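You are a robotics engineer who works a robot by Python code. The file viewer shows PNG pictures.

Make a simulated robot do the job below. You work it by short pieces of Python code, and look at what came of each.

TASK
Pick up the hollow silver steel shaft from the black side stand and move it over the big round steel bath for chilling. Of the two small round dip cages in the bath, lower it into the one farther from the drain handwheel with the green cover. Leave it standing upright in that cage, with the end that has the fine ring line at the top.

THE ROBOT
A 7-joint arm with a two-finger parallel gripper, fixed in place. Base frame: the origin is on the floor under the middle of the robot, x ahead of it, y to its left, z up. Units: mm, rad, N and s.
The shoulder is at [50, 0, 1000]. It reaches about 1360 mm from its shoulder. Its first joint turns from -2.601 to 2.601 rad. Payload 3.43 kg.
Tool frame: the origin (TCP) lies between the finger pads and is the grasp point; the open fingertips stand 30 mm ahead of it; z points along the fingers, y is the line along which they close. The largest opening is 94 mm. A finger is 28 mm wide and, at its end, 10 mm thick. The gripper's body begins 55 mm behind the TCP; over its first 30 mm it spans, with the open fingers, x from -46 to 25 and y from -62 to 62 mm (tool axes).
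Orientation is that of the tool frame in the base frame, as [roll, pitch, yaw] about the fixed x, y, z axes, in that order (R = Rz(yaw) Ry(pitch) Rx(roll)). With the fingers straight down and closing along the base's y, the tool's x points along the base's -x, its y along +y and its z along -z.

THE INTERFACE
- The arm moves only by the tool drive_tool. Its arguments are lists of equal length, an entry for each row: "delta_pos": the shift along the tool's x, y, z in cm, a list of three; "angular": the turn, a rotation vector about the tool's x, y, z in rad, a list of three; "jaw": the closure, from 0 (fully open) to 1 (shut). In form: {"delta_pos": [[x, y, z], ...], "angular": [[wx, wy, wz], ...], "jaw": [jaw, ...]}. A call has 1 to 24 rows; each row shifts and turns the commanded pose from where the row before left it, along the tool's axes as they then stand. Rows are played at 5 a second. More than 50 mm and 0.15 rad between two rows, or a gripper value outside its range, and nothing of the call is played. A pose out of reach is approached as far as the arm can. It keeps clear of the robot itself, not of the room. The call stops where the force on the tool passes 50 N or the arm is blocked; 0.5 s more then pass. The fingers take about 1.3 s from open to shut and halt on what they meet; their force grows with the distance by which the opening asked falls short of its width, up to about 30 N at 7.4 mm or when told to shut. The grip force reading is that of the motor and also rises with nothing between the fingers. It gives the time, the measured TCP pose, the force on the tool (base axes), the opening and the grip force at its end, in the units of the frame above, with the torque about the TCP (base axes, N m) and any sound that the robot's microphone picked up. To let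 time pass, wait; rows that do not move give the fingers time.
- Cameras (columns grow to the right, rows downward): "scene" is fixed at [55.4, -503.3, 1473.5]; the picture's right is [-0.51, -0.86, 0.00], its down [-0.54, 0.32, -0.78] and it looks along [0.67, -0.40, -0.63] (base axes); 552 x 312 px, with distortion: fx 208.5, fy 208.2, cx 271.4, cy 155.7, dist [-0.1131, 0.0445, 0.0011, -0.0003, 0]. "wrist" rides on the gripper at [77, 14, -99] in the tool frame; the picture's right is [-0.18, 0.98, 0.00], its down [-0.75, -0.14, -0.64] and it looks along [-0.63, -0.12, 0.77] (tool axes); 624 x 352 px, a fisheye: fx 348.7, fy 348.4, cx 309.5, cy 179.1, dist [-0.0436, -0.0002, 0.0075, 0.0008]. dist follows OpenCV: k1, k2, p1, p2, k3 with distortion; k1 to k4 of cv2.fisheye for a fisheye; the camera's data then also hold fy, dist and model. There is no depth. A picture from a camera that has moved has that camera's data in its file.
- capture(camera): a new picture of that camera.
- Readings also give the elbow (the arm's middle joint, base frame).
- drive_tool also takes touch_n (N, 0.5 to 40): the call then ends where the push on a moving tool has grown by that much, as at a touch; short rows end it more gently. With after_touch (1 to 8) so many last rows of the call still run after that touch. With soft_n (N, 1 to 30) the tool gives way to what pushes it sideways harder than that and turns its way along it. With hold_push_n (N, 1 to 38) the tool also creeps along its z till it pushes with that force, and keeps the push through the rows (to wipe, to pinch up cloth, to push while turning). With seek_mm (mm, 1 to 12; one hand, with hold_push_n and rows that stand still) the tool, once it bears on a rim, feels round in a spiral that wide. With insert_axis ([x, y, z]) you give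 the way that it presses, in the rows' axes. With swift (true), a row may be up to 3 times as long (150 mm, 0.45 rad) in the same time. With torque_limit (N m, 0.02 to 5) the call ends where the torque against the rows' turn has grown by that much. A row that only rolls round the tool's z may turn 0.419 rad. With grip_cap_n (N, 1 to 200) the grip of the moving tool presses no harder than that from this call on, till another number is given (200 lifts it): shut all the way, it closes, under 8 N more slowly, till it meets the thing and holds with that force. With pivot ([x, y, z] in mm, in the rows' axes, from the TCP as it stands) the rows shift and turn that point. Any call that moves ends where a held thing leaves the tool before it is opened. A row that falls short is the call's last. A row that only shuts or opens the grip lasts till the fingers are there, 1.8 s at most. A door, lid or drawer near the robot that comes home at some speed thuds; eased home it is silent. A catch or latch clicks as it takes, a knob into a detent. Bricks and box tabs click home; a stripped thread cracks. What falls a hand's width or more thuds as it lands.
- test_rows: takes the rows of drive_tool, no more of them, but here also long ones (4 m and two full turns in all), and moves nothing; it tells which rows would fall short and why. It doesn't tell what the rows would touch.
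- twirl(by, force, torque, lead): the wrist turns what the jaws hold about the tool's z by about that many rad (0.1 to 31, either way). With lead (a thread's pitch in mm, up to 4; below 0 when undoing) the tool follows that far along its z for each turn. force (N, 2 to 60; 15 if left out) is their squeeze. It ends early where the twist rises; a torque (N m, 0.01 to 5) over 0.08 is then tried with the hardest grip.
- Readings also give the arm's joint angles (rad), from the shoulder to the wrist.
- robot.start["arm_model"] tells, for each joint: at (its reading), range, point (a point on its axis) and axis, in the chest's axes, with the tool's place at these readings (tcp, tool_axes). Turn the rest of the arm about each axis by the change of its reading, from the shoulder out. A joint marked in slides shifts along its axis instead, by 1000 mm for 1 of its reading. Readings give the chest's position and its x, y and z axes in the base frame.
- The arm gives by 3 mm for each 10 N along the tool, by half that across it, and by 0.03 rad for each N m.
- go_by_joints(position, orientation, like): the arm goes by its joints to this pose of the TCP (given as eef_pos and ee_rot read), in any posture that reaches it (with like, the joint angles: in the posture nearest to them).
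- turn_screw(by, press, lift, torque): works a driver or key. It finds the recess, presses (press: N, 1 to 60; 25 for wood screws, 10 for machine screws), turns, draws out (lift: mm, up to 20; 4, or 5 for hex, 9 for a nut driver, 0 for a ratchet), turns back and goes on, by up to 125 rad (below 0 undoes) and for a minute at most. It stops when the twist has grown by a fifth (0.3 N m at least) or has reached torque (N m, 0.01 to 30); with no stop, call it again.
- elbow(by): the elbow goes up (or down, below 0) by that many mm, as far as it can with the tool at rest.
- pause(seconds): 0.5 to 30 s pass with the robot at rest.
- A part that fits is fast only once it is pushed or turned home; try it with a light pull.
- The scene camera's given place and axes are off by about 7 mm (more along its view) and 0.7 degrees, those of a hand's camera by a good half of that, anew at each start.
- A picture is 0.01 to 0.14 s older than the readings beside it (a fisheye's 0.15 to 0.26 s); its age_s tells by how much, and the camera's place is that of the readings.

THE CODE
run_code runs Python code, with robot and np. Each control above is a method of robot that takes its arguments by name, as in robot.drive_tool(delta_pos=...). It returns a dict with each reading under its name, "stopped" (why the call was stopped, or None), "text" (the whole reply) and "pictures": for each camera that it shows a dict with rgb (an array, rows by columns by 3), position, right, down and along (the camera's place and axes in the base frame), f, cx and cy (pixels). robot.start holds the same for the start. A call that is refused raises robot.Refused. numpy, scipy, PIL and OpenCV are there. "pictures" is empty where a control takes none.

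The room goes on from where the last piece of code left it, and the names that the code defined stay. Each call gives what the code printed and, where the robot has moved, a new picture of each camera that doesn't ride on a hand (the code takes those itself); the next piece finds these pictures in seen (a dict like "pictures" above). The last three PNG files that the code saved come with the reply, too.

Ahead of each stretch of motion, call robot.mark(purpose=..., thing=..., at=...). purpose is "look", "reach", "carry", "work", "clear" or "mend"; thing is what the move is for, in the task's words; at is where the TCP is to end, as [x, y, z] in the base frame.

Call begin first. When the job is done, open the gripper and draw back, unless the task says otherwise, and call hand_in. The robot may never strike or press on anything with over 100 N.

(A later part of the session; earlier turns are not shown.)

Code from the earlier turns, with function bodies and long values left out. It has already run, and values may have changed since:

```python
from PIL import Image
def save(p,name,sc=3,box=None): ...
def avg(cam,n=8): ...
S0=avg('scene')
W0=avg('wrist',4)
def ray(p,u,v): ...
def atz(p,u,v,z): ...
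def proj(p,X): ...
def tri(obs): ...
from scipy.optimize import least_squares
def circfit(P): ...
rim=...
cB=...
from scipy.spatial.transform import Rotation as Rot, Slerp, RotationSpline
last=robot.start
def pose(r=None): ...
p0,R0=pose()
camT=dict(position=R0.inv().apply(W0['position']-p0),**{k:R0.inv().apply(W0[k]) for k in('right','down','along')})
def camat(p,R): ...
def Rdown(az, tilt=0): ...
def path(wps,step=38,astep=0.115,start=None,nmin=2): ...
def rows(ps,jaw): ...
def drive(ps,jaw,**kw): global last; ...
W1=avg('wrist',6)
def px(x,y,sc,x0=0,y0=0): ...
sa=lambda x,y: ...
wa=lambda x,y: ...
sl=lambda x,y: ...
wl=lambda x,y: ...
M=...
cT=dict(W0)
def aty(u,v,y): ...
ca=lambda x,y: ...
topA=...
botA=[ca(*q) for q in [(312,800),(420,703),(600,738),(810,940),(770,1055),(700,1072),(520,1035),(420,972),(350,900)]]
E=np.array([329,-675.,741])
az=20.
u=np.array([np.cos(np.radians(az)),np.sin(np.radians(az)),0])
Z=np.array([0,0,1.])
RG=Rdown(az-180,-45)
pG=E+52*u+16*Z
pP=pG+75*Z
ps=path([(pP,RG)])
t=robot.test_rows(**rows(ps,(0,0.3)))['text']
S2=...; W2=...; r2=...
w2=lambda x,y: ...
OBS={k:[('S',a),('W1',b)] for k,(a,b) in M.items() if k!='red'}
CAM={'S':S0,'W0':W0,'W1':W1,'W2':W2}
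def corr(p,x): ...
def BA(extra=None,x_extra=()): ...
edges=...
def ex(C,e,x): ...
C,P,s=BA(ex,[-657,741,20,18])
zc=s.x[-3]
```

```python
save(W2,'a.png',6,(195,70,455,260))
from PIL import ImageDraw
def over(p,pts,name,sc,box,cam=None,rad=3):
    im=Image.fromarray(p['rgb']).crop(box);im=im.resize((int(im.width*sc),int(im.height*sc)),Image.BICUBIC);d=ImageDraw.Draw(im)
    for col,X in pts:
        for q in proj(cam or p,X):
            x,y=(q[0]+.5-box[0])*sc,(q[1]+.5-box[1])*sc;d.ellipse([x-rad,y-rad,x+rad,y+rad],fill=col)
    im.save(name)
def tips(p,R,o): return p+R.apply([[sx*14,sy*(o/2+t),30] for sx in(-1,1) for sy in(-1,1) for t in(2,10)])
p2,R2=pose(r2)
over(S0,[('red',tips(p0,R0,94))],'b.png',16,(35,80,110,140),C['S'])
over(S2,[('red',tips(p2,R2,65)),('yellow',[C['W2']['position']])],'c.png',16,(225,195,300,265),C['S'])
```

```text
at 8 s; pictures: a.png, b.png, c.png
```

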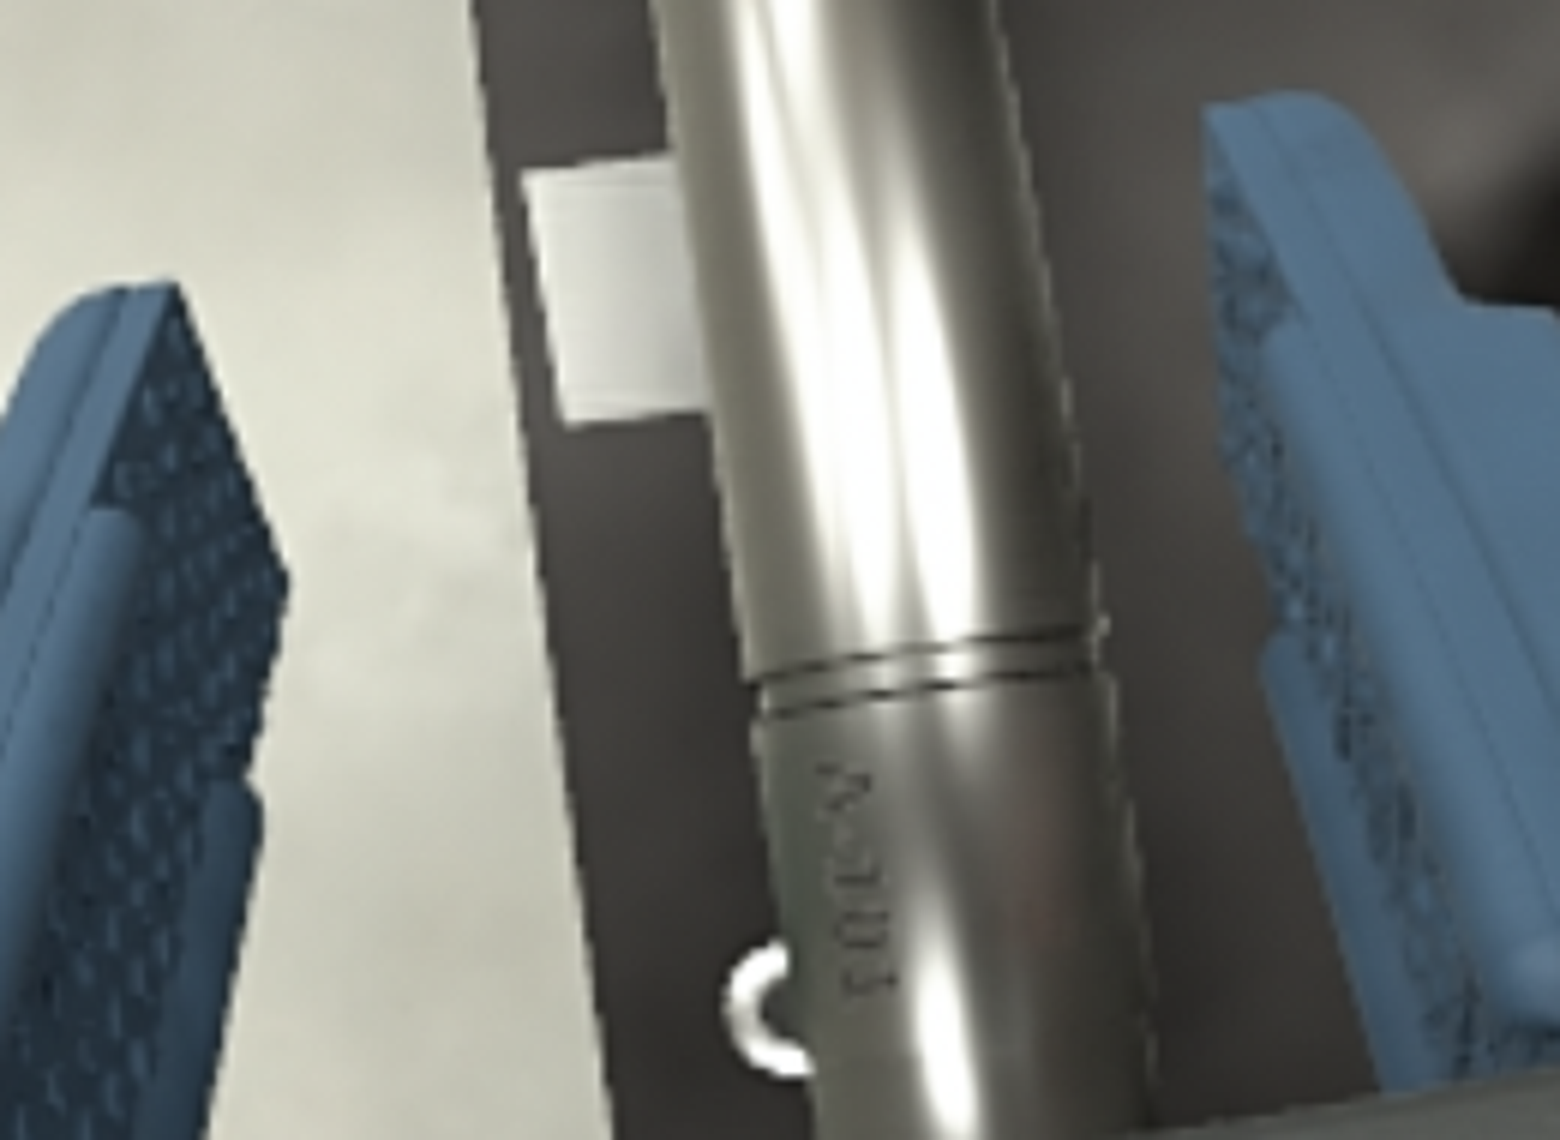

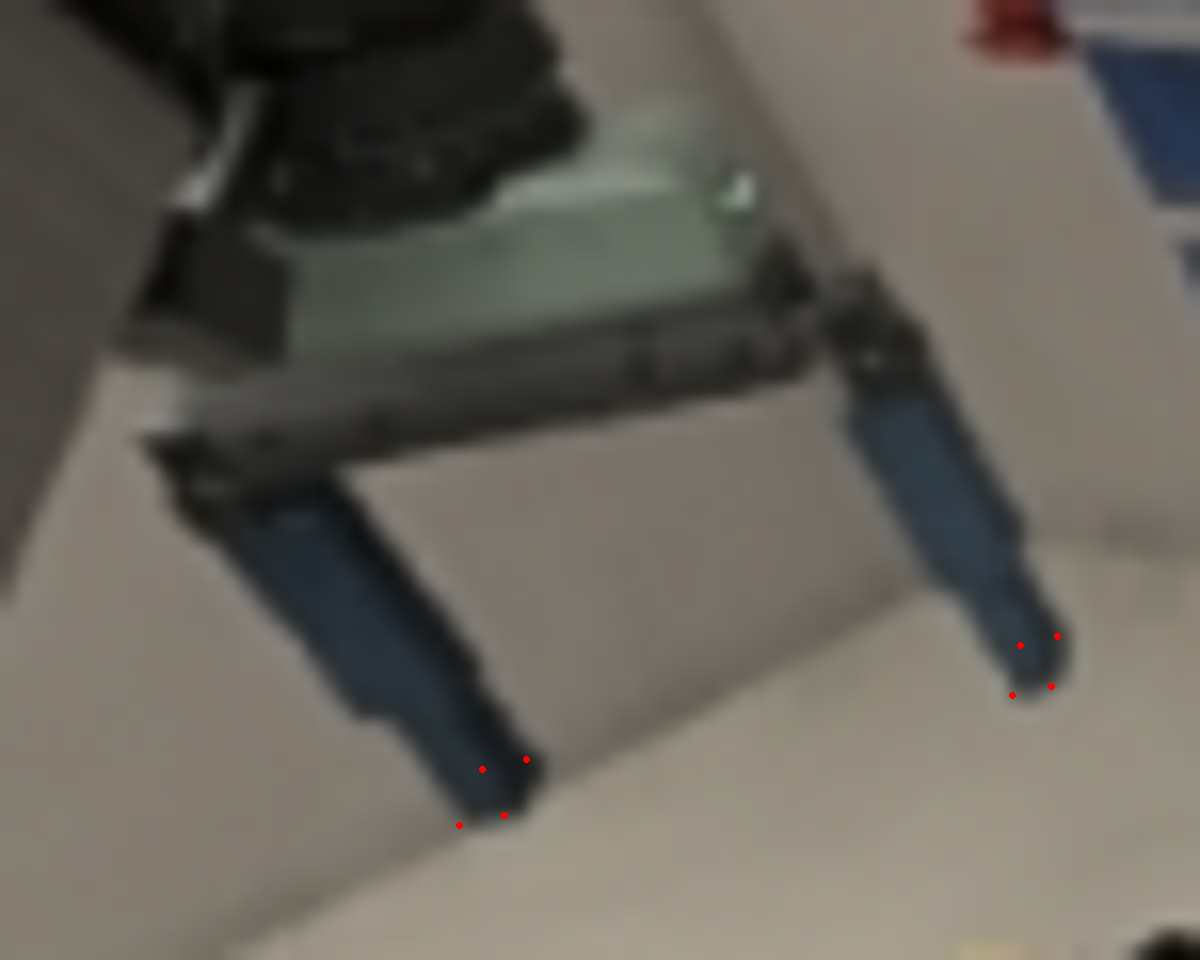

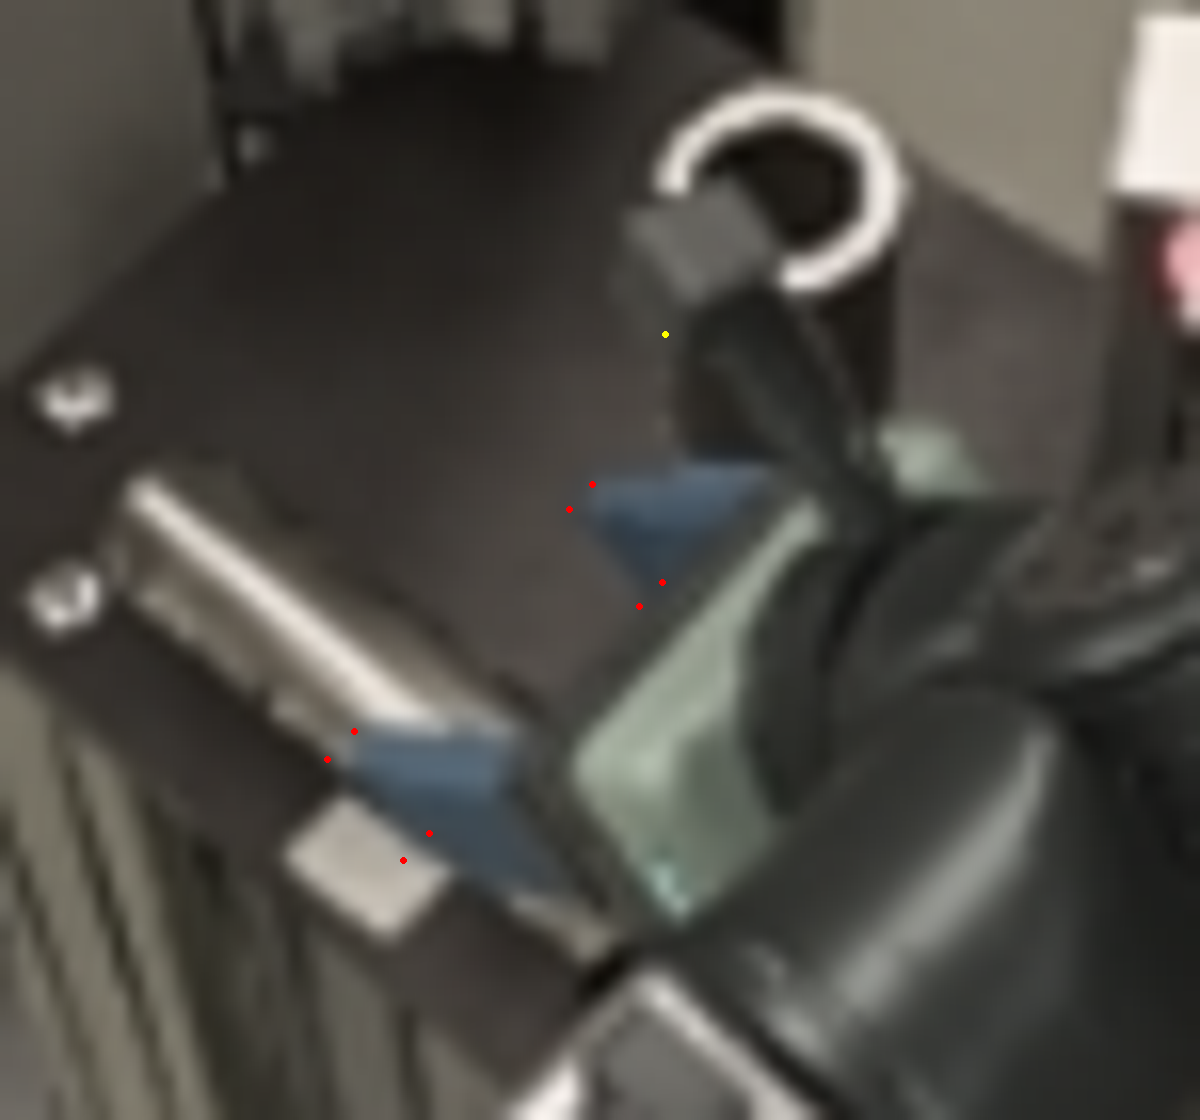

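```python
wb=lambda x,y:px(x,y,6,195,70)
OBS['tag1'][2]=('W2',wb(521,173));OBS['tag2'][2]=('W2',wb(566,428));OBS['bolt3'][2]=('W2',wb(795,1008));OBS.pop('cornR',None)
FT=[(93.7,1,-1,px(785,90,7,85,110)),(93.7,-1,-1,px(925,430,7,85,110)),(93.7,1,1,px(120,100,7,410,70)),(93.7,-1,1,px(118,490,7,410,70)),
    (65.1,1,-1,wb(177,281)),(65.1,-1,-1,wb(291,580)),(65.1,1,1,wb(1203,105))]
SF=[(tips(p0,R0,94).mean(0),proj(C['S'],tips(p0,R0,94).mean(0))[0]+[0.6,0.1]),(tips(p2,R2,65).mean(0),proj(C['S'],tips(p2,R2,65).mean(0))[0]+[0.5,-0.2])]
def ex2(C,e,x):
    r=ex(C,e,x);c=corr(cT,x[6:12]);hw,dl,zt=e[4:7]
    for o,sx,sy,uv in FT: r+=list((proj(c,[sx*hw,sy*(o/2+dl),zt])[0]-uv)/1.0)
    r+=[(hw-13.5)/.7,(dl-1)/2,(zt-30)/1]
    for X,uv in SF: r+=list((proj(C['S'],X)[0]-uv)/0.5)
    return r
C,P,s=BA(ex2,[-668,724,20,19,14,1,30])
for k in P: print(k,P[k].round(1))
print(s.x[-7:],np.sqrt(np.diag(np.linalg.inv(s.jac.T@s.jac)))[-7:]);print(s.fun[-21:]);print(s.x[12:30])
zc=s.x[-6]
print(np.mean([atz(C['W1'],*wa(*q),zc) for q in [(247,522),(318,690)]],0),np.mean([atz(C['W1'],*wa(*q),zc) for q in [(1236,198),(1290,378)]],0))
print('ring',np.mean([atz(C['W2'],*wb(*q),zc) for q in [(748,700),(1110,650)]],0),np.mean([atz(C['W1'],*wa(*q),zc) for q in [(485,427),(540,607)]],0))
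```

```text
cost 17.815671556920446 131 [ 0.202  2.555 -6.006 -0.004  0.008  0.006 -2.022 -2.24   0.573 -0.006
  0.003  0.001]
bolt1 [ 524.6 -586.3  706.8]
bolt2 [ 578.3 -612.3  706.8]
bolt3 [ 339.  -658.7  706.7]
bolt4 [ 313.1 -708.9  706.8]
tag1 [ 433.4 -602.9  706. ]
tag2 [ 402.  -616.2  706. ]
sleeve [ 458.6 -759.6  831.5]
lab1 [ 122.9 -757.1  955.5]
lab2 [  65.6 -720.9  955.4]
lab3 [ 122.8 -757.2 1053. ]
arrow [ 105.8 -744.1 1042.9]
rotor [ 918.7 -383.  1029.3]
[-667.323  723.978   20.086   19.695   13.974    3.192   29.191] [1.005 2.705 0.212 0.232 0.242 0.505 0.894]
[-1.337 -0.281 -0.679 -0.258  0.338  0.137  0.748 -0.537  1.024 -0.686
  0.699 -0.042 -1.088  0.7    0.678  1.096 -0.809 -0.053  0.11   0.156
  0.128]
[ 0.039 -0.052  0.009  0.     0.     0.     0.477  0.512  0.077 -0.003
  0.004 -0.    -0.404  0.361  0.276 -0.002 -0.002 -0.   ]
[ 326.415 -687.133  723.978] [ 525.079 -614.367  723.978]
ring [ 380.339 -666.631  723.978] [ 375.986 -668.045  723.978]
at 8 s; pictures: none, as the robot has not moved
```

```python
E=np.array([325.5,-686.5,724]);pG=E+60*u+15*Z
robot.mark(purpose='reach',thing='hollow silver steel shaft',at=pG.tolist())
ps=path([(pG+12*Z,RG)],step=30);drive(ps,0.3)
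ps=path([(pG,RG)],step=8,start=ps[-1]);drive(ps,0.3,touch_n=4)
print(pG)
W3=avg('wrist',6);S3=avg('scene',6);r3=last
save(W3,'w.png',2.7)
```

```text
time: 9.7
eef_pos: [382.2, -667.1, 751.8]
ee_rot: [-3.14, -0.782, 0.346]
contact_force: [1.1, -0.5, -0.2]
moment: [0.01, -0.02, 0.03]
opening: 65.1
grasp_force: 0.0
joint angles: [1.297, 1.429, 0.126, 0.126, 0.78, -1.524, 1.419]
elbow: [223.9, -617.2, 908.1]
joints allow a turn about the tool's z of: [1.571, -4.363]
chest position: [0.7, -0.6, 999.9]
chest axes: [[1.0, 0.0, 0.0], [0.0, 1.0, 0.0], [0.0, 0.0, 1.0]]
time: 10.8
eef_pos: [382.1, -666.7, 739.2]
ee_rot: [-3.14, -0.782, 0.348]
contact_force: [0.0, -0.3, 0.4]
moment: [0.01, 0.01, 0.01]
opening: 65.1
grasp_force: 0.1
joint angles: [1.297, 1.412, 0.126, 0.126, 0.78, -1.513, 1.407]
elbow: [222.9, -621.5, 897.1]
joints allow a turn about the tool's z of: [1.571, -4.363]
chest position: [0.7, -0.6, 999.9]
chest axes: [[1.0, 0.0, 0.0], [0.0, 1.0, 0.0], [0.0, 0.0, 1.0]]
[ 381.882 -665.979  739.   ]
at 11 s; pictures: scene, w.png
```

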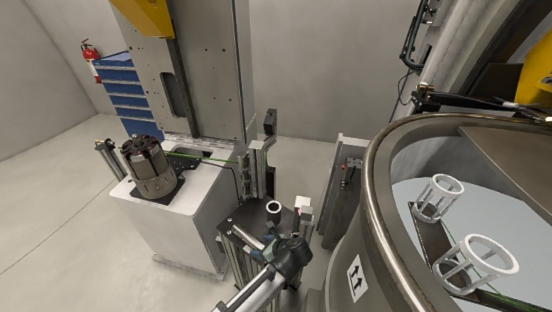

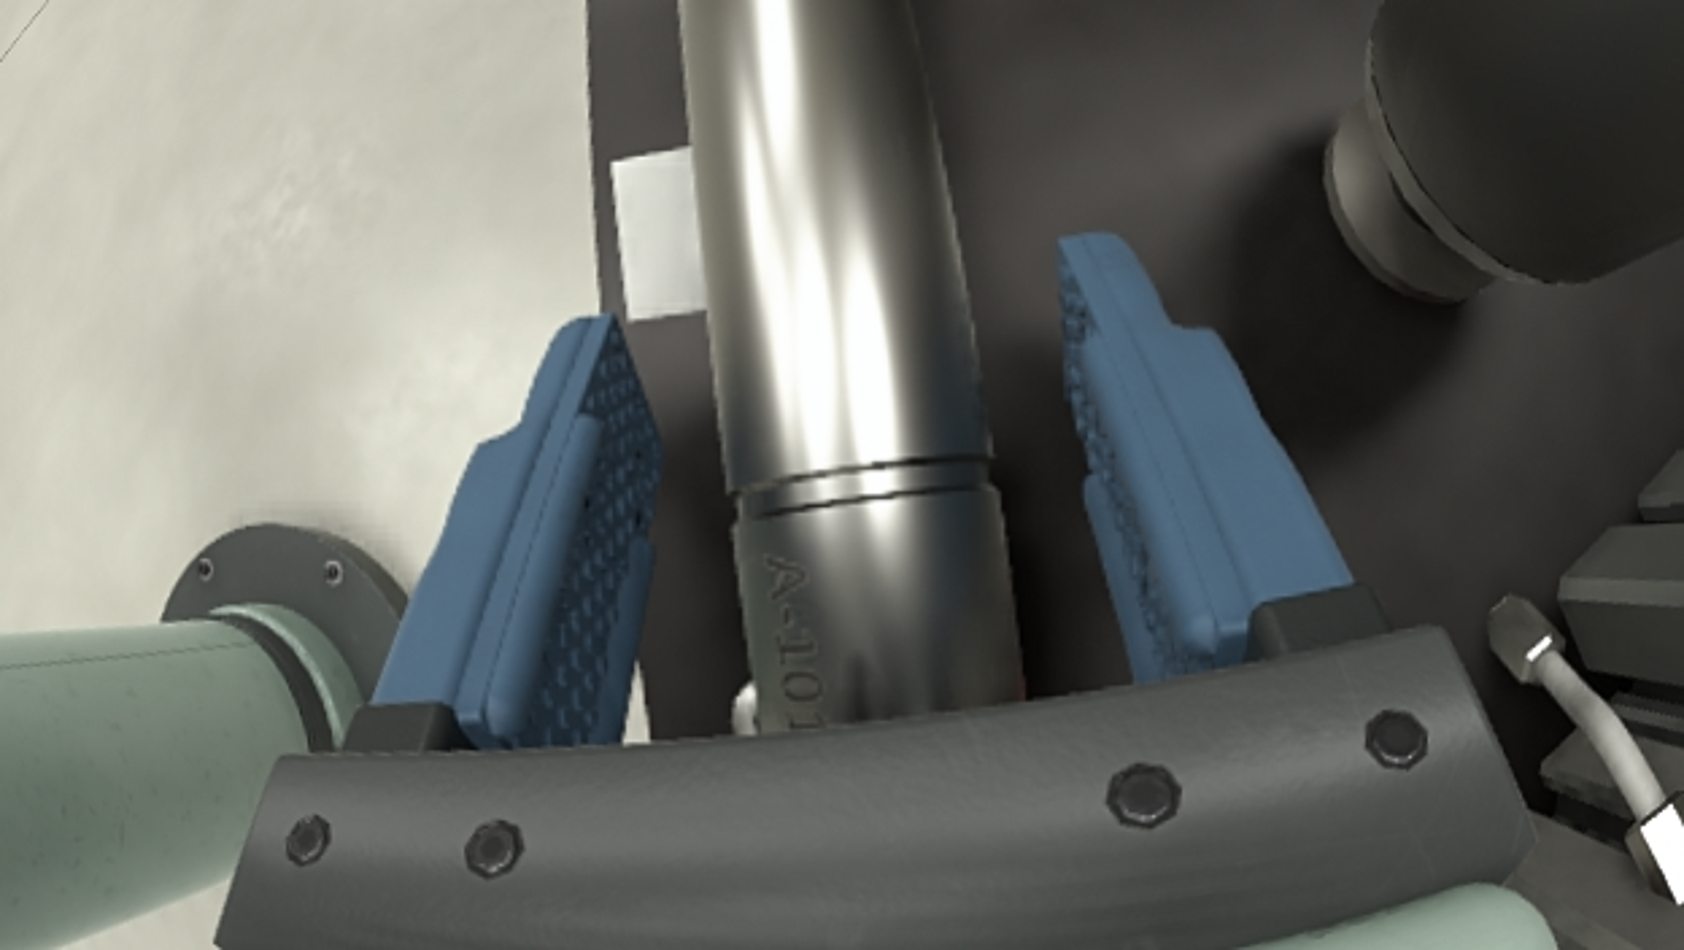

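```python
CAM['W3']=W3
OBS['tag1'].append(('W3',w2(611,162)));OBS['tag2'].append(('W3',w2(629,321)))
edges['W3']=[w2(*q) for q in [(679,10),(692,148),(706,310),(727,485),(755,680),(912,10),(950,220),(975,355),(993,452),(1025,680)]]
FT=FT[:4]
C,P,s=BA(ex2,[-668,724,20,19,14,1,30])
for k in P: print(k,P[k].round(1))
print(s.x[-7:],np.sqrt(np.diag(np.linalg.inv(s.jac.T@s.jac)))[-7:])
```

```text
cost 17.942497808709717 145 [ 0.632  3.012 -5.001 -0.004  0.008  0.006 -2.528 -1.891  2.686 -0.004
  0.006  0.001]
bolt1 [ 526.1 -586.8  705. ]
bolt2 [ 580.  -612.8  705. ]
bolt3 [ 340.5 -659.2  704.9]
bolt4 [ 314.6 -709.6  705. ]
tag1 [ 434.6 -603.7  704. ]
tag2 [ 403.7 -616.6  704. ]
sleeve [ 459.8 -760.   829.8]
lab1 [ 124.  -758.7  952.6]
lab2 [  66.5 -722.5  952.4]
lab3 [ 123.9 -758.8 1050.2]
arrow [ 106.8 -745.8 1040. ]
rotor [ 920.1 -382.6 1028.2]
[-668.218  722.878   20.11    19.69    13.732    1.963   28.598] [0.68  2.121 0.207 0.215 0.282 0.611 0.891]
at 11 s; pictures: none, as the robot has not moved
```

```python
last=robot.drive_tool(delta_pos=[[0,0,0]]*2,angular=[[0,0,0]]*2,jaw=[1,1]);print(last['text'])
W4=avg('wrist',4);r4=last
if 33<last['opening']<43:
    robot.mark(purpose='carry',thing='hollow silver steel shaft',at=(pG+45*Z).tolist())
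    p,R=pose();ps=path([(p+45*Z,R)],step=14);drive(ps,1)
    W5=avg('wrist',4);S5=avg('scene',4);r5=last
    save(np.vstack([W4['rgb'],W5['rgb']]),'w.png',2);save(S5,'s.png',7,(190,150,400,312))
```

```text
time: 12.2
eef_pos: [381.9, -666.4, 739.1]
ee_rot: [3.132, -0.786, 0.355]
contact_force: [0.9, 0.1, 2.2]
mean force: [0.03, -0.02, 1.08]
moment: [-0.07, 0.03, 0.26]
opening: 40.1
grasp_force: 30.3
joint angles: [1.299, 1.412, 0.126, 0.126, 0.785, -1.51, 1.398]
elbow: [223.9, -618.6, 895.4]
joints allow a turn about the tool's z of: [1.571, -4.363]
chest position: [0.7, -0.5, 999.9]
chest axes: [[1.0, 0.0, 0.0], [0.0, 1.0, -0.0001], [0.0, 0.0001, 1.0]]
time: 13.9
eef_pos: [384.5, -666.4, 782.8]
ee_rot: [3.137, -0.782, 0.351]
contact_force: [0.6, -0.1, -9.5]
moment: [-0.14, 0.43, -0.03]
opening: 40.1
grasp_force: 30.1
joint angles: [1.297, 1.47, 0.122, 0.122, 0.78, -1.546, 1.445]
elbow: [224.3, -619.0, 934.1]
joints allow a turn about the tool's z of: [1.571, -4.363]
chest position: [0.8, -0.8, 999.9]
chest axes: [[1.0, 0.0, -0.0001], [0.0, 1.0, 0.0002], [0.0001, -0.0002, 1.0]]
at 14 s; pictures: scene, w.png, s.png
```

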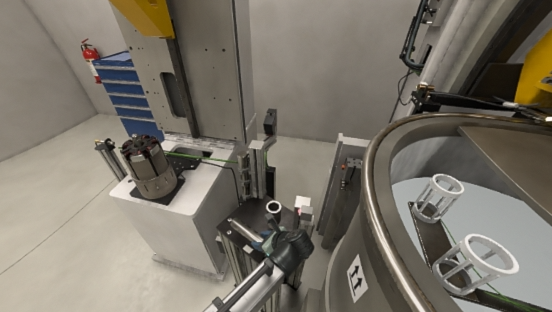

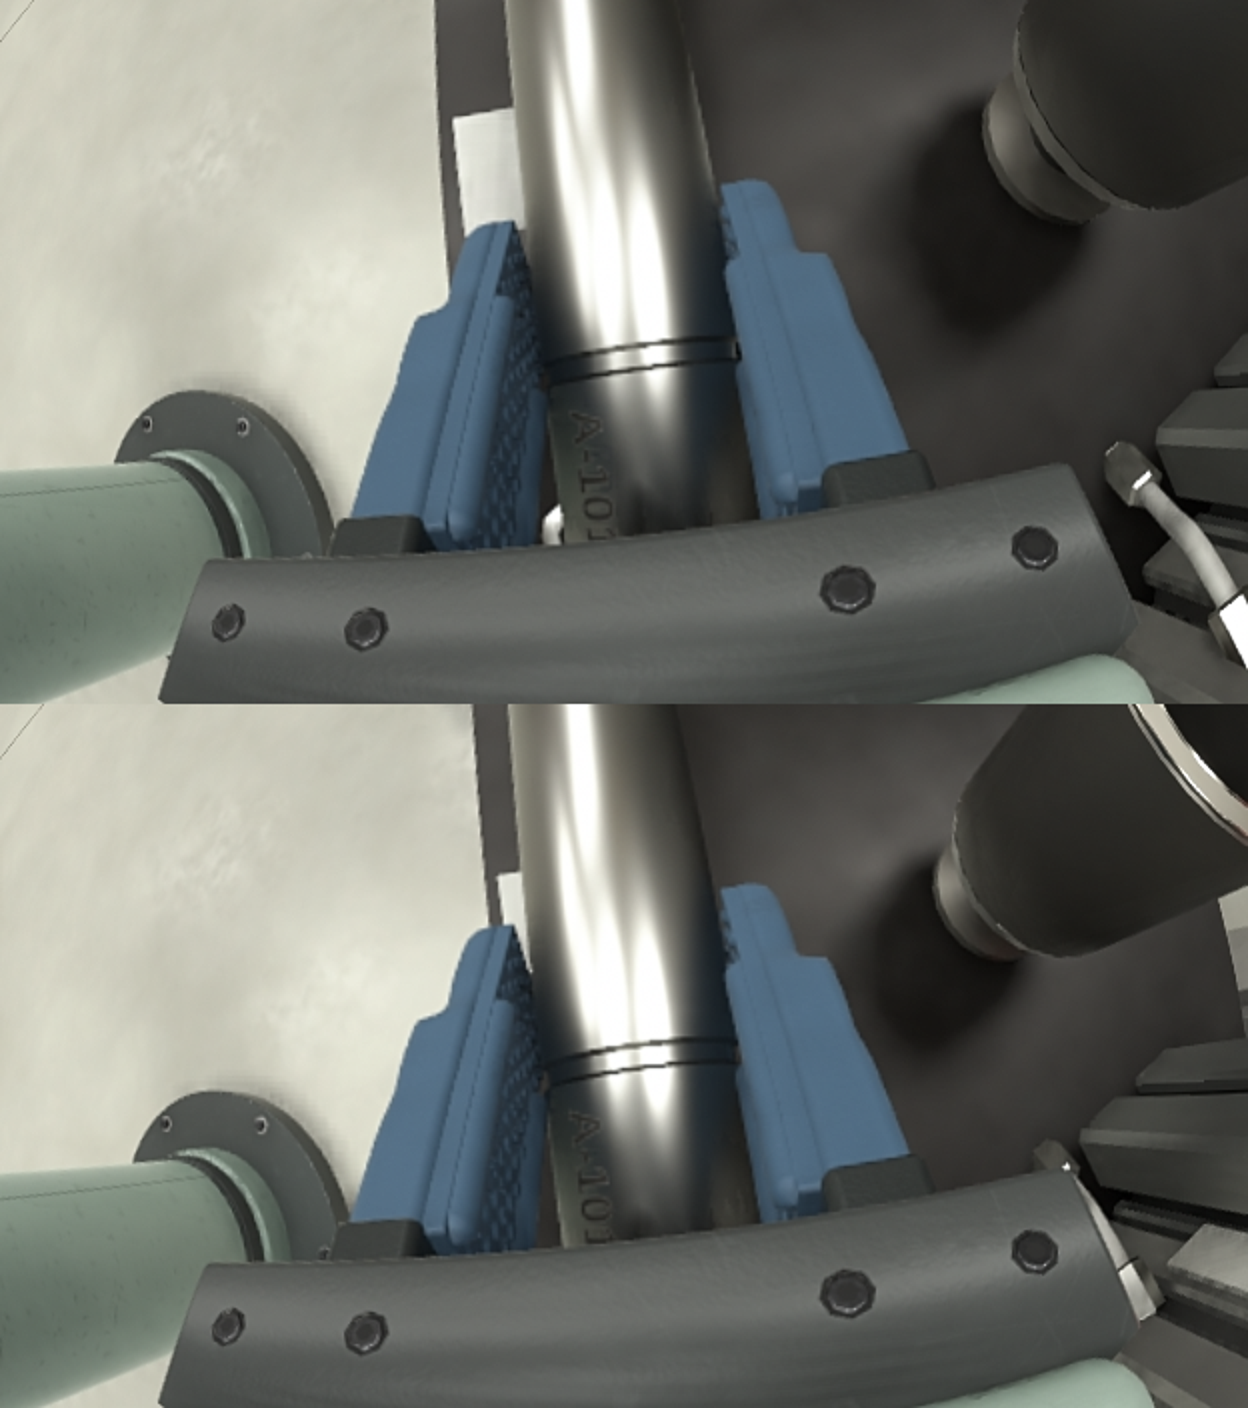

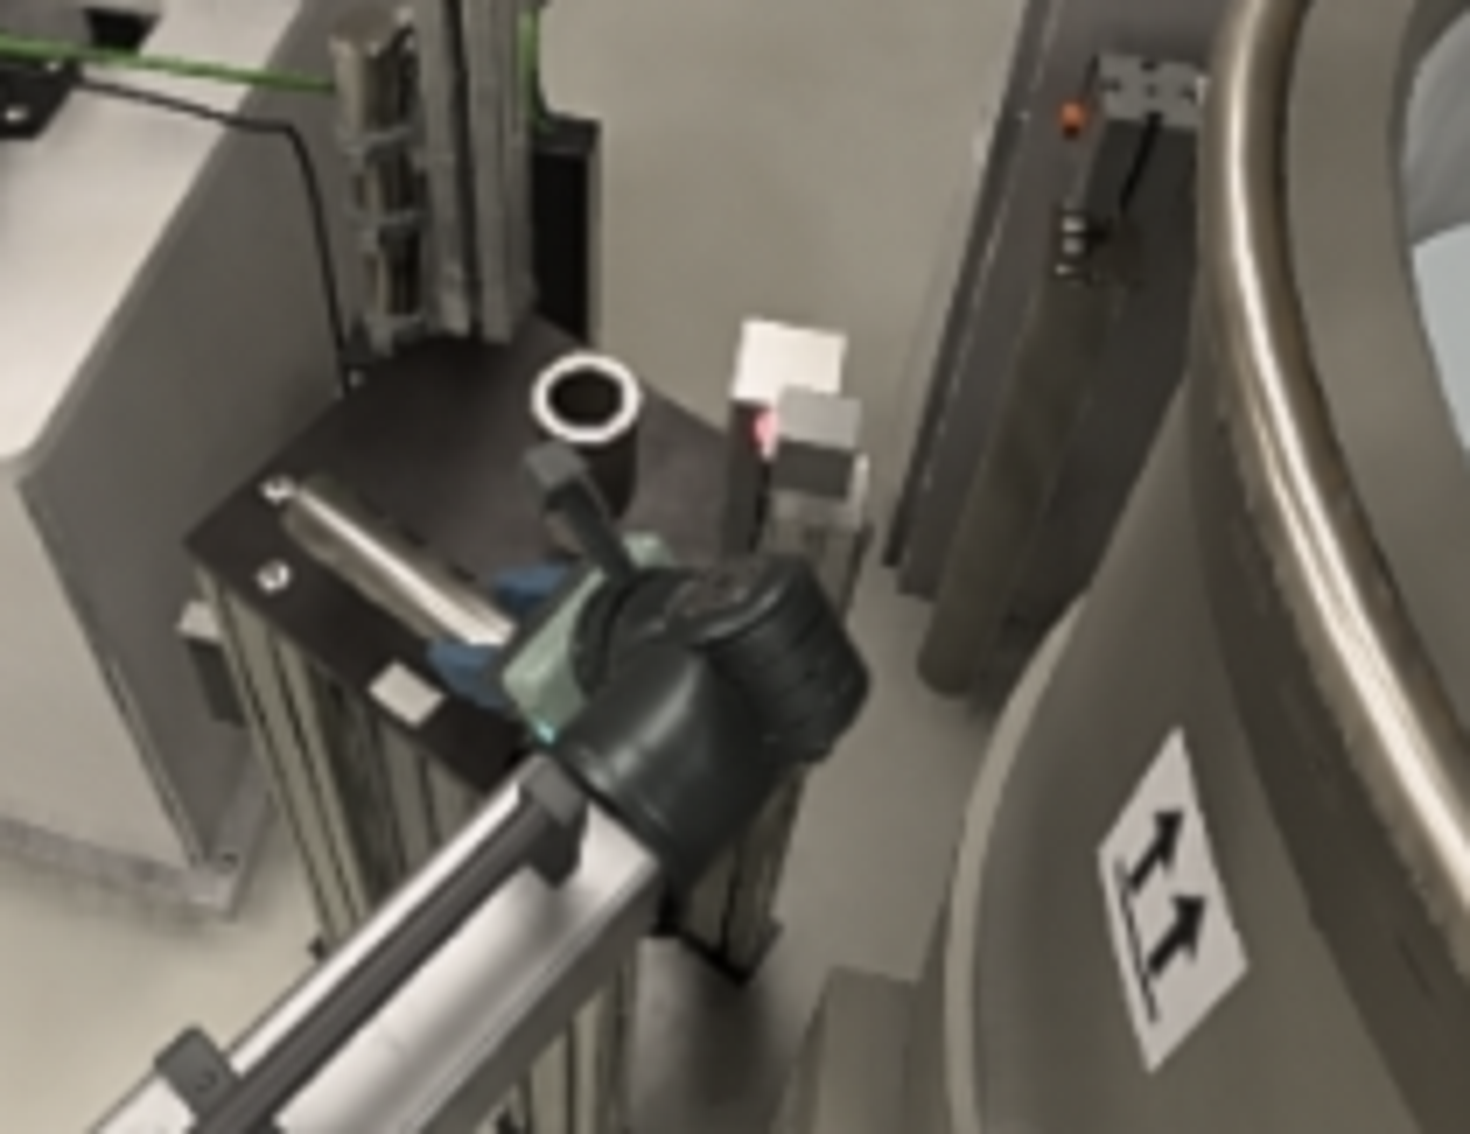

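```python
for z in (1150,1160,1170,1180):
    c,r,_=circfit([atz(C['S'],*uv,z) for uv in rim]);print(z,c.round(),round(r),[round(np.linalg.norm(P[k][:2]-c)) for k in('lab1','lab2','lab3')])
bc,br,_=circfit([atz(C['S'],*uv,1172) for uv in rim])
th=np.linspace(0,2*np.pi,720);RIM=np.c_[bc[0]+br*np.cos(th),bc[1]+br*np.sin(th),np.full(720,1172.)]
SH=np.array([50,0,1000.])
def segd(a,b,Q):
    t=np.clip((Q-a)@(b-a)/((b-a)@(b-a)),0,1);return np.linalg.norm(Q-a-np.outer(t,b-a),axis=1).min()
p4,R4=pose(r4);E=np.array([327,-686.8,723]);sT=R4.inv().apply([E-p4,E+211*u-p4]);print(sT)
def chk(p,R):
    w=p-R.apply([0,0,200]);d=(w-SH)/np.linalg.norm(w-SH);sh=p+R.apply(sT)
    return dict(w=w.round(),pitch=round(np.arccos(d@R.apply([0,0,1])),2),arm=round(segd(SH,w,RIM)),cam=round(segd(p+R.apply([90,14,-115]),p+R.apply([77,14,-99]),RIM)),shaft=round(segd(*sh,RIM)),bot=sh[1].round())
for zt in (1120,1140,1160):
    c,r,e=circfit([atz(C['S'],*uv,zt) for uv in topA]);zb=1477-(1477-zt)*1.335;print(zt,c,r,zb,circfit([atz(C['S'],*uv,zt) for uv in cB])[0])
    for a in (-100,-120,-140,-155): print('  ',a,chk(np.r_[c,zb+151],Rdown(a,42)))
pV=np.array([275,-850,1365.]);RV=Rdown(-140,28)
ps=path([((385,-680,930),Rdown(-156,-12)),((350,-750,1200),Rdown(-147,16)),(pV,RV)],step=30,astep=0.085)
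for p,R in ps: print(p.round(),*chk(p,R).values())
print(len(ps))
```

```text
1150 [ -135. -1146.] 456 [466, 469, 465]
1160 [ -129. -1126.] 442 [446, 448, 446]
1170 [ -123. -1106.] 428 [426, 428, 426]
1180 [ -118. -1086.] 414 [407, 408, 407]
[[-52.78    0.334 -30.059]
 [ 96.327   0.154 119.233]]
1120 [  106.383 -1041.035] 31.32434596266623 1000.405 [ -15.272 -919.951]
   -100 {'w': array([ 130., -909., 1300.]), 'pitch': np.float64(1.18), 'arm': 70, 'cam': 91, 'shaft': 195, 'bot': array([  105., -1049.,   998.])}
   -120 {'w': array([ 173., -925., 1300.]), 'pitch': np.float64(1.29), 'arm': 73, 'cam': 66, 'shaft': 200, 'bot': array([  102., -1048.,   998.])}
   -140 {'w': array([ 209., -955., 1300.]), 'pitch': np.float64(1.47), 'arm': 73, 'cam': 50, 'shaft': 204, 'bot': array([  100., -1046.,   998.])}
   -155 {'w': array([ 228., -984., 1300.]), 'pitch': np.float64(1.62), 'arm': 69, 'cam': 45, 'shaft': 205, 'bot': array([   99., -1045.,   998.])}
1140 [  103.206 -1010.544] 29.55614898242636 1027.105 [ -11.582 -896.295]
   -100 {'w': array([ 126., -879., 1327.]), 'pitch': np.float64(1.22), 'arm': 97, 'cam': 81, 'shaft': 190, 'bot': array([  102., -1019.,  1025.])}
   -120 {'w': array([ 170., -895., 1327.]), 'pitch': np.float64(1.32), 'arm': 100, 'cam': 61, 'shaft': 194, 'bot': array([   99., -1018.,  1025.])}
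   -140 {'w': array([ 206., -925., 1327.]), 'pitch': np.float64(1.5), 'arm': 99, 'cam': 51, 'shaft': 197, 'bot': array([   97., -1016.,  1025.])}
   -155 {'w': array([ 224., -954., 1327.]), 'pitch': np.float64(1.65), 'arm': 95, 'cam': 49, 'shaft': 198, 'bot': array([   96., -1014.,  1025.])}
1160 [ 100.03  -980.053] 27.787952002174233 1053.805 [  -7.891 -872.64 ]
   -100 {'w': array([ 123., -848., 1353.]), 'pitch': np.float64(1.25), 'arm': 124, 'cam': 81, 'shaft': 180, 'bot': array([  99., -988., 1052.])}
   -120 {'w': array([ 167., -864., 1353.]), 'pitch': np.float64(1.36), 'arm': 128, 'cam': 69, 'shaft': 184, 'bot': array([  96., -987., 1052.])}
   -140 {'w': array([ 203., -894., 1353.]), 'pitch': np.float64(1.53), 'arm': 126, 'cam': 64, 'shaft': 186, 'bot': array([  94., -985., 1052.])}
   -155 {'w': array([ 221., -923., 1353.]), 'pitch': np.float64(1.68), 'arm': 122, 'cam': 65, 'shaft': 186, 'bot': array([  93., -984., 1052.])}
[ 384. -666.  783.] [ 252. -714.  925.] 1.55 272 330 447 [ 528. -615.  766.]
[ 385. -666.  790.] [ 256. -713.  936.] 1.55 264 328 439 [ 527. -614.  768.]
[ 385. -667.  803.] [ 265. -711.  958.] 1.56 248 323 423 [ 525. -614.  773.]
[ 385. -668.  823.] [ 278. -708.  988.] 1.58 229 318 399 [ 522. -615.  781.]
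[ 385. -670.  844.] [ 292. -706. 1018.] 1.61 214 315 376 [ 518. -617.  789.]
[ 385. -672.  866.] [ 306. -704. 1047.] 1.64 203 313 352 [ 513. -620.  799.]
[ 385. -675.  889.] [ 321. -701. 1076.] 1.67 197 312 328 [ 507. -624.  810.]
[ 385. -678.  912.] [ 336. -699. 1105.] 1.71 197 312 304 [ 499. -628.  823.]
[ 385. -681.  937.] [ 349. -697. 1133.] 1.74 200 311 280 [ 492. -633.  838.]
[ 384. -685.  963.] [ 358. -696. 1161.] 1.78 203 305 257 [ 486. -638.  858.]
[ 382. -690.  991.] [ 365. -697. 1190.] 1.81 209 299 233 [ 479. -644.  881.]
[ 379. -696. 1020.] [ 372. -698. 1220.] 1.84 218 293 208 [ 470. -651.  905.]
[ 376. -703. 1050.] [ 377. -701. 1250.] 1.87 229 289 185 [ 460. -660.  930.]
[ 372. -711. 1080.] [ 382. -704. 1280.] 1.9 243 285 165 [ 450. -670.  955.]
[ 367. -720. 1111.] [ 386. -707. 1309.] 1.93 258 282 149 [ 439. -680.  981.]
[ 362. -729. 1140.] [ 390. -711. 1338.] 1.95 272 281 139 [ 427. -691. 1007.]
[ 356. -739. 1169.] [ 393. -715. 1364.] 1.96 285 282 136 [ 415. -703. 1032.]
[ 351. -749. 1196.] [ 396. -719. 1389.] 1.97 297 283 140 [ 402. -716. 1055.]
[ 344. -759. 1222.] [ 394. -725. 1413.] 1.98 305 284 143 [ 391. -728. 1079.]
[ 336. -771. 1247.] [ 390. -733. 1436.] 1.98 310 284 142 [ 379. -742. 1103.]
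[ 326. -785. 1271.] [ 384. -742. 1458.] 1.97 314 284 138 [ 365. -757. 1126.]
[ 315. -799. 1295.] [ 376. -753. 1480.] 1.97 316 285 129 [ 350. -774. 1148.]
[ 303. -815. 1319.] [ 368. -764. 1501.] 1.96 318 286 117 [ 334. -792. 1170.]
[ 290. -832. 1341.] [ 358. -776. 1521.] 1.94 319 288 102 [ 316. -810. 1192.]
[ 280. -844. 1357.] [ 351. -785. 1535.] 1.93 319 291 90 [ 304. -824. 1207.]
[ 275. -850. 1365.] [ 347. -790. 1542.] 1.92 319 292 85 [ 297. -831. 1215.]
26
at 14 s; pictures: none, as the robot has not moved
```

```python
pV=np.array([275,-860,1365.]);RV=Rdown(-126,30)
ps=path([((385,-678,930),Rdown(-154,-12)),((350,-750,1200),Rdown(-137,16)),(pV,RV)],step=32,astep=0.092)
print(len(ps),max(chk(*q)['pitch'] for q in ps),chk(*ps[-1]))
print(proj(camat(pV,RV),[[103,-1010,1140],[103,-1010,1030],[-12,-896,1140]]))
t=robot.test_rows(**rows(ps,1))['text'];print(t)
if 'every row' in t:
    robot.mark(purpose='carry',thing='hollow silver steel shaft',at=pV.tolist())
    drive(ps,1)
    W6=avg('wrist',6);S6=avg('scene',6);r6=last
    save(W6,'w.png',2.7);save(S6,'s.png',3)
```

```text
25 1.93 {'w': array([ 334., -779., 1538.]), 'pitch': np.float64(1.81), 'arm': 318, 'cam': 285, 'shaft': 75, 'bot': array([ 289., -841., 1214.])}
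[[281.412  72.317]
 [278.054  14.999]
 [160.142  88.93 ]]
every row is in reach
time: 19.2
eef_pos: [271.6, -860.4, 1365.8]
ee_rot: [3.13, 0.51, 0.932]
contact_force: [0.0, 0.1, -10.0]
moment: [0.06, -0.04, 0.01]
opening: 40.1
grasp_force: 30.2
joint angles: [1.229, 2.149, 0.244, 0.244, -0.426, -1.815, 0.805]
elbow: [300.5, -702.7, 1485.9]
joints allow a turn about the tool's z of: [2.094, -3.665]
chest position: [0.8, -0.8, 999.9]
chest axes: [[1.0, 0.0, -0.0001], [0.0, 1.0, 0.0003], [0.0001, -0.0003, 1.0]]
at 19 s; pictures: scene, w.png, s.png
```

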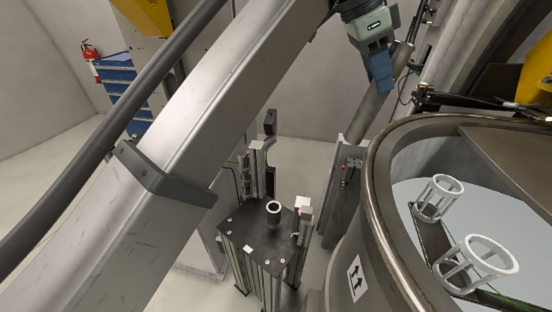

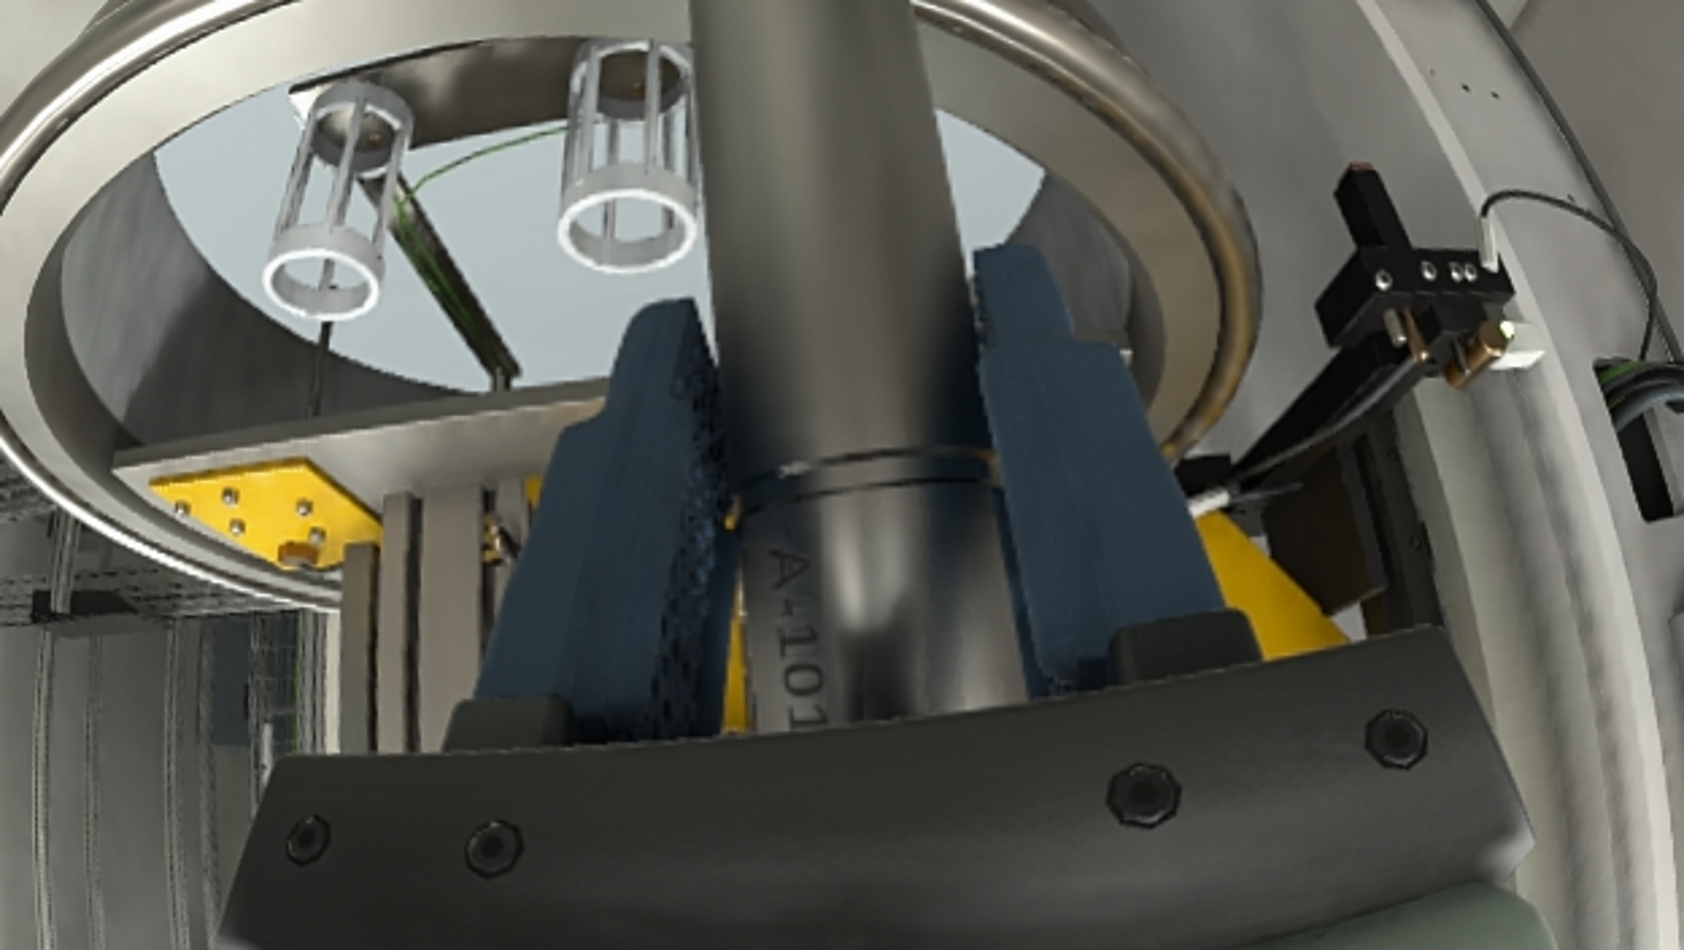

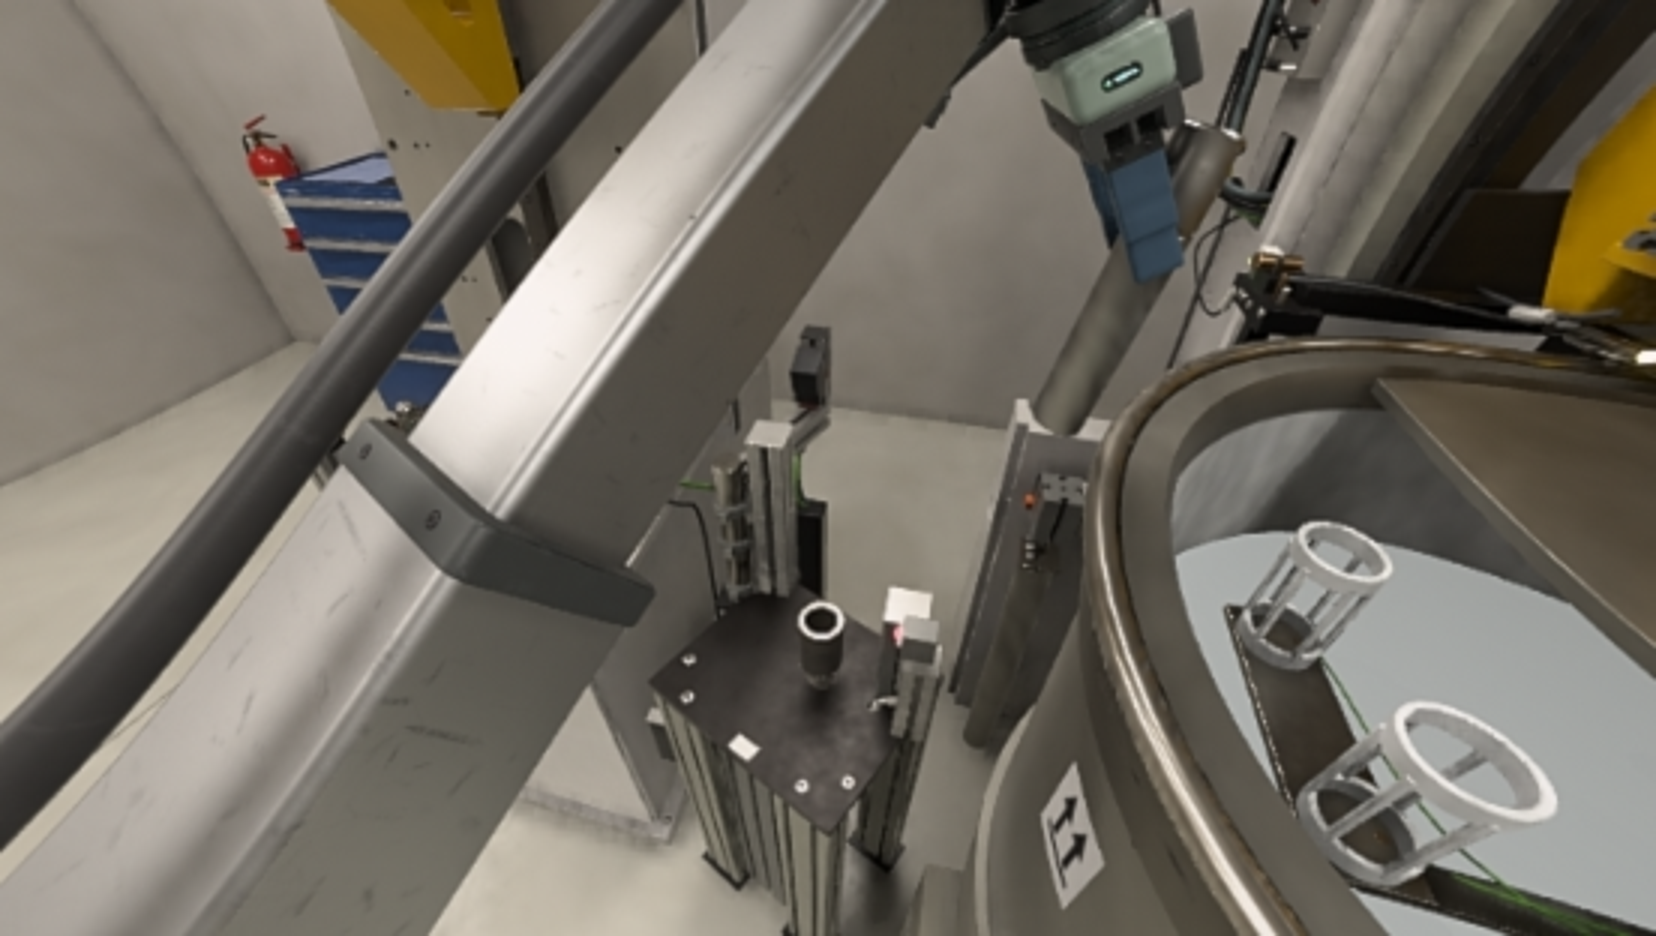

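```python
p6,R6=pose(r6)
save(W6,'a.png',9,(90,5,270,125))
def cyl(a,b,r=20,n=24):
    d=(b-a)/np.linalg.norm(b-a);e1=np.cross(d,[.3,1,.1]);e1/=np.linalg.norm(e1);e2=np.cross(d,e1);t=np.linspace(0,2*np.pi,n,endpoint=False)
    c=r*(np.outer(np.cos(t),e1)+np.outer(np.sin(t),e2));return np.r_[a+c,b+c]
over(S6,[('red',tips(p6,R6,40)),('lime',cyl(*(p6+R6.apply(sT))))],'b.png',11,(330,25,430,155),C['S'],2)
save(S6,'c.png',10,(400,75,470,140))
```

```text
at 19 s; pictures: a.png, b.png, c.png
```

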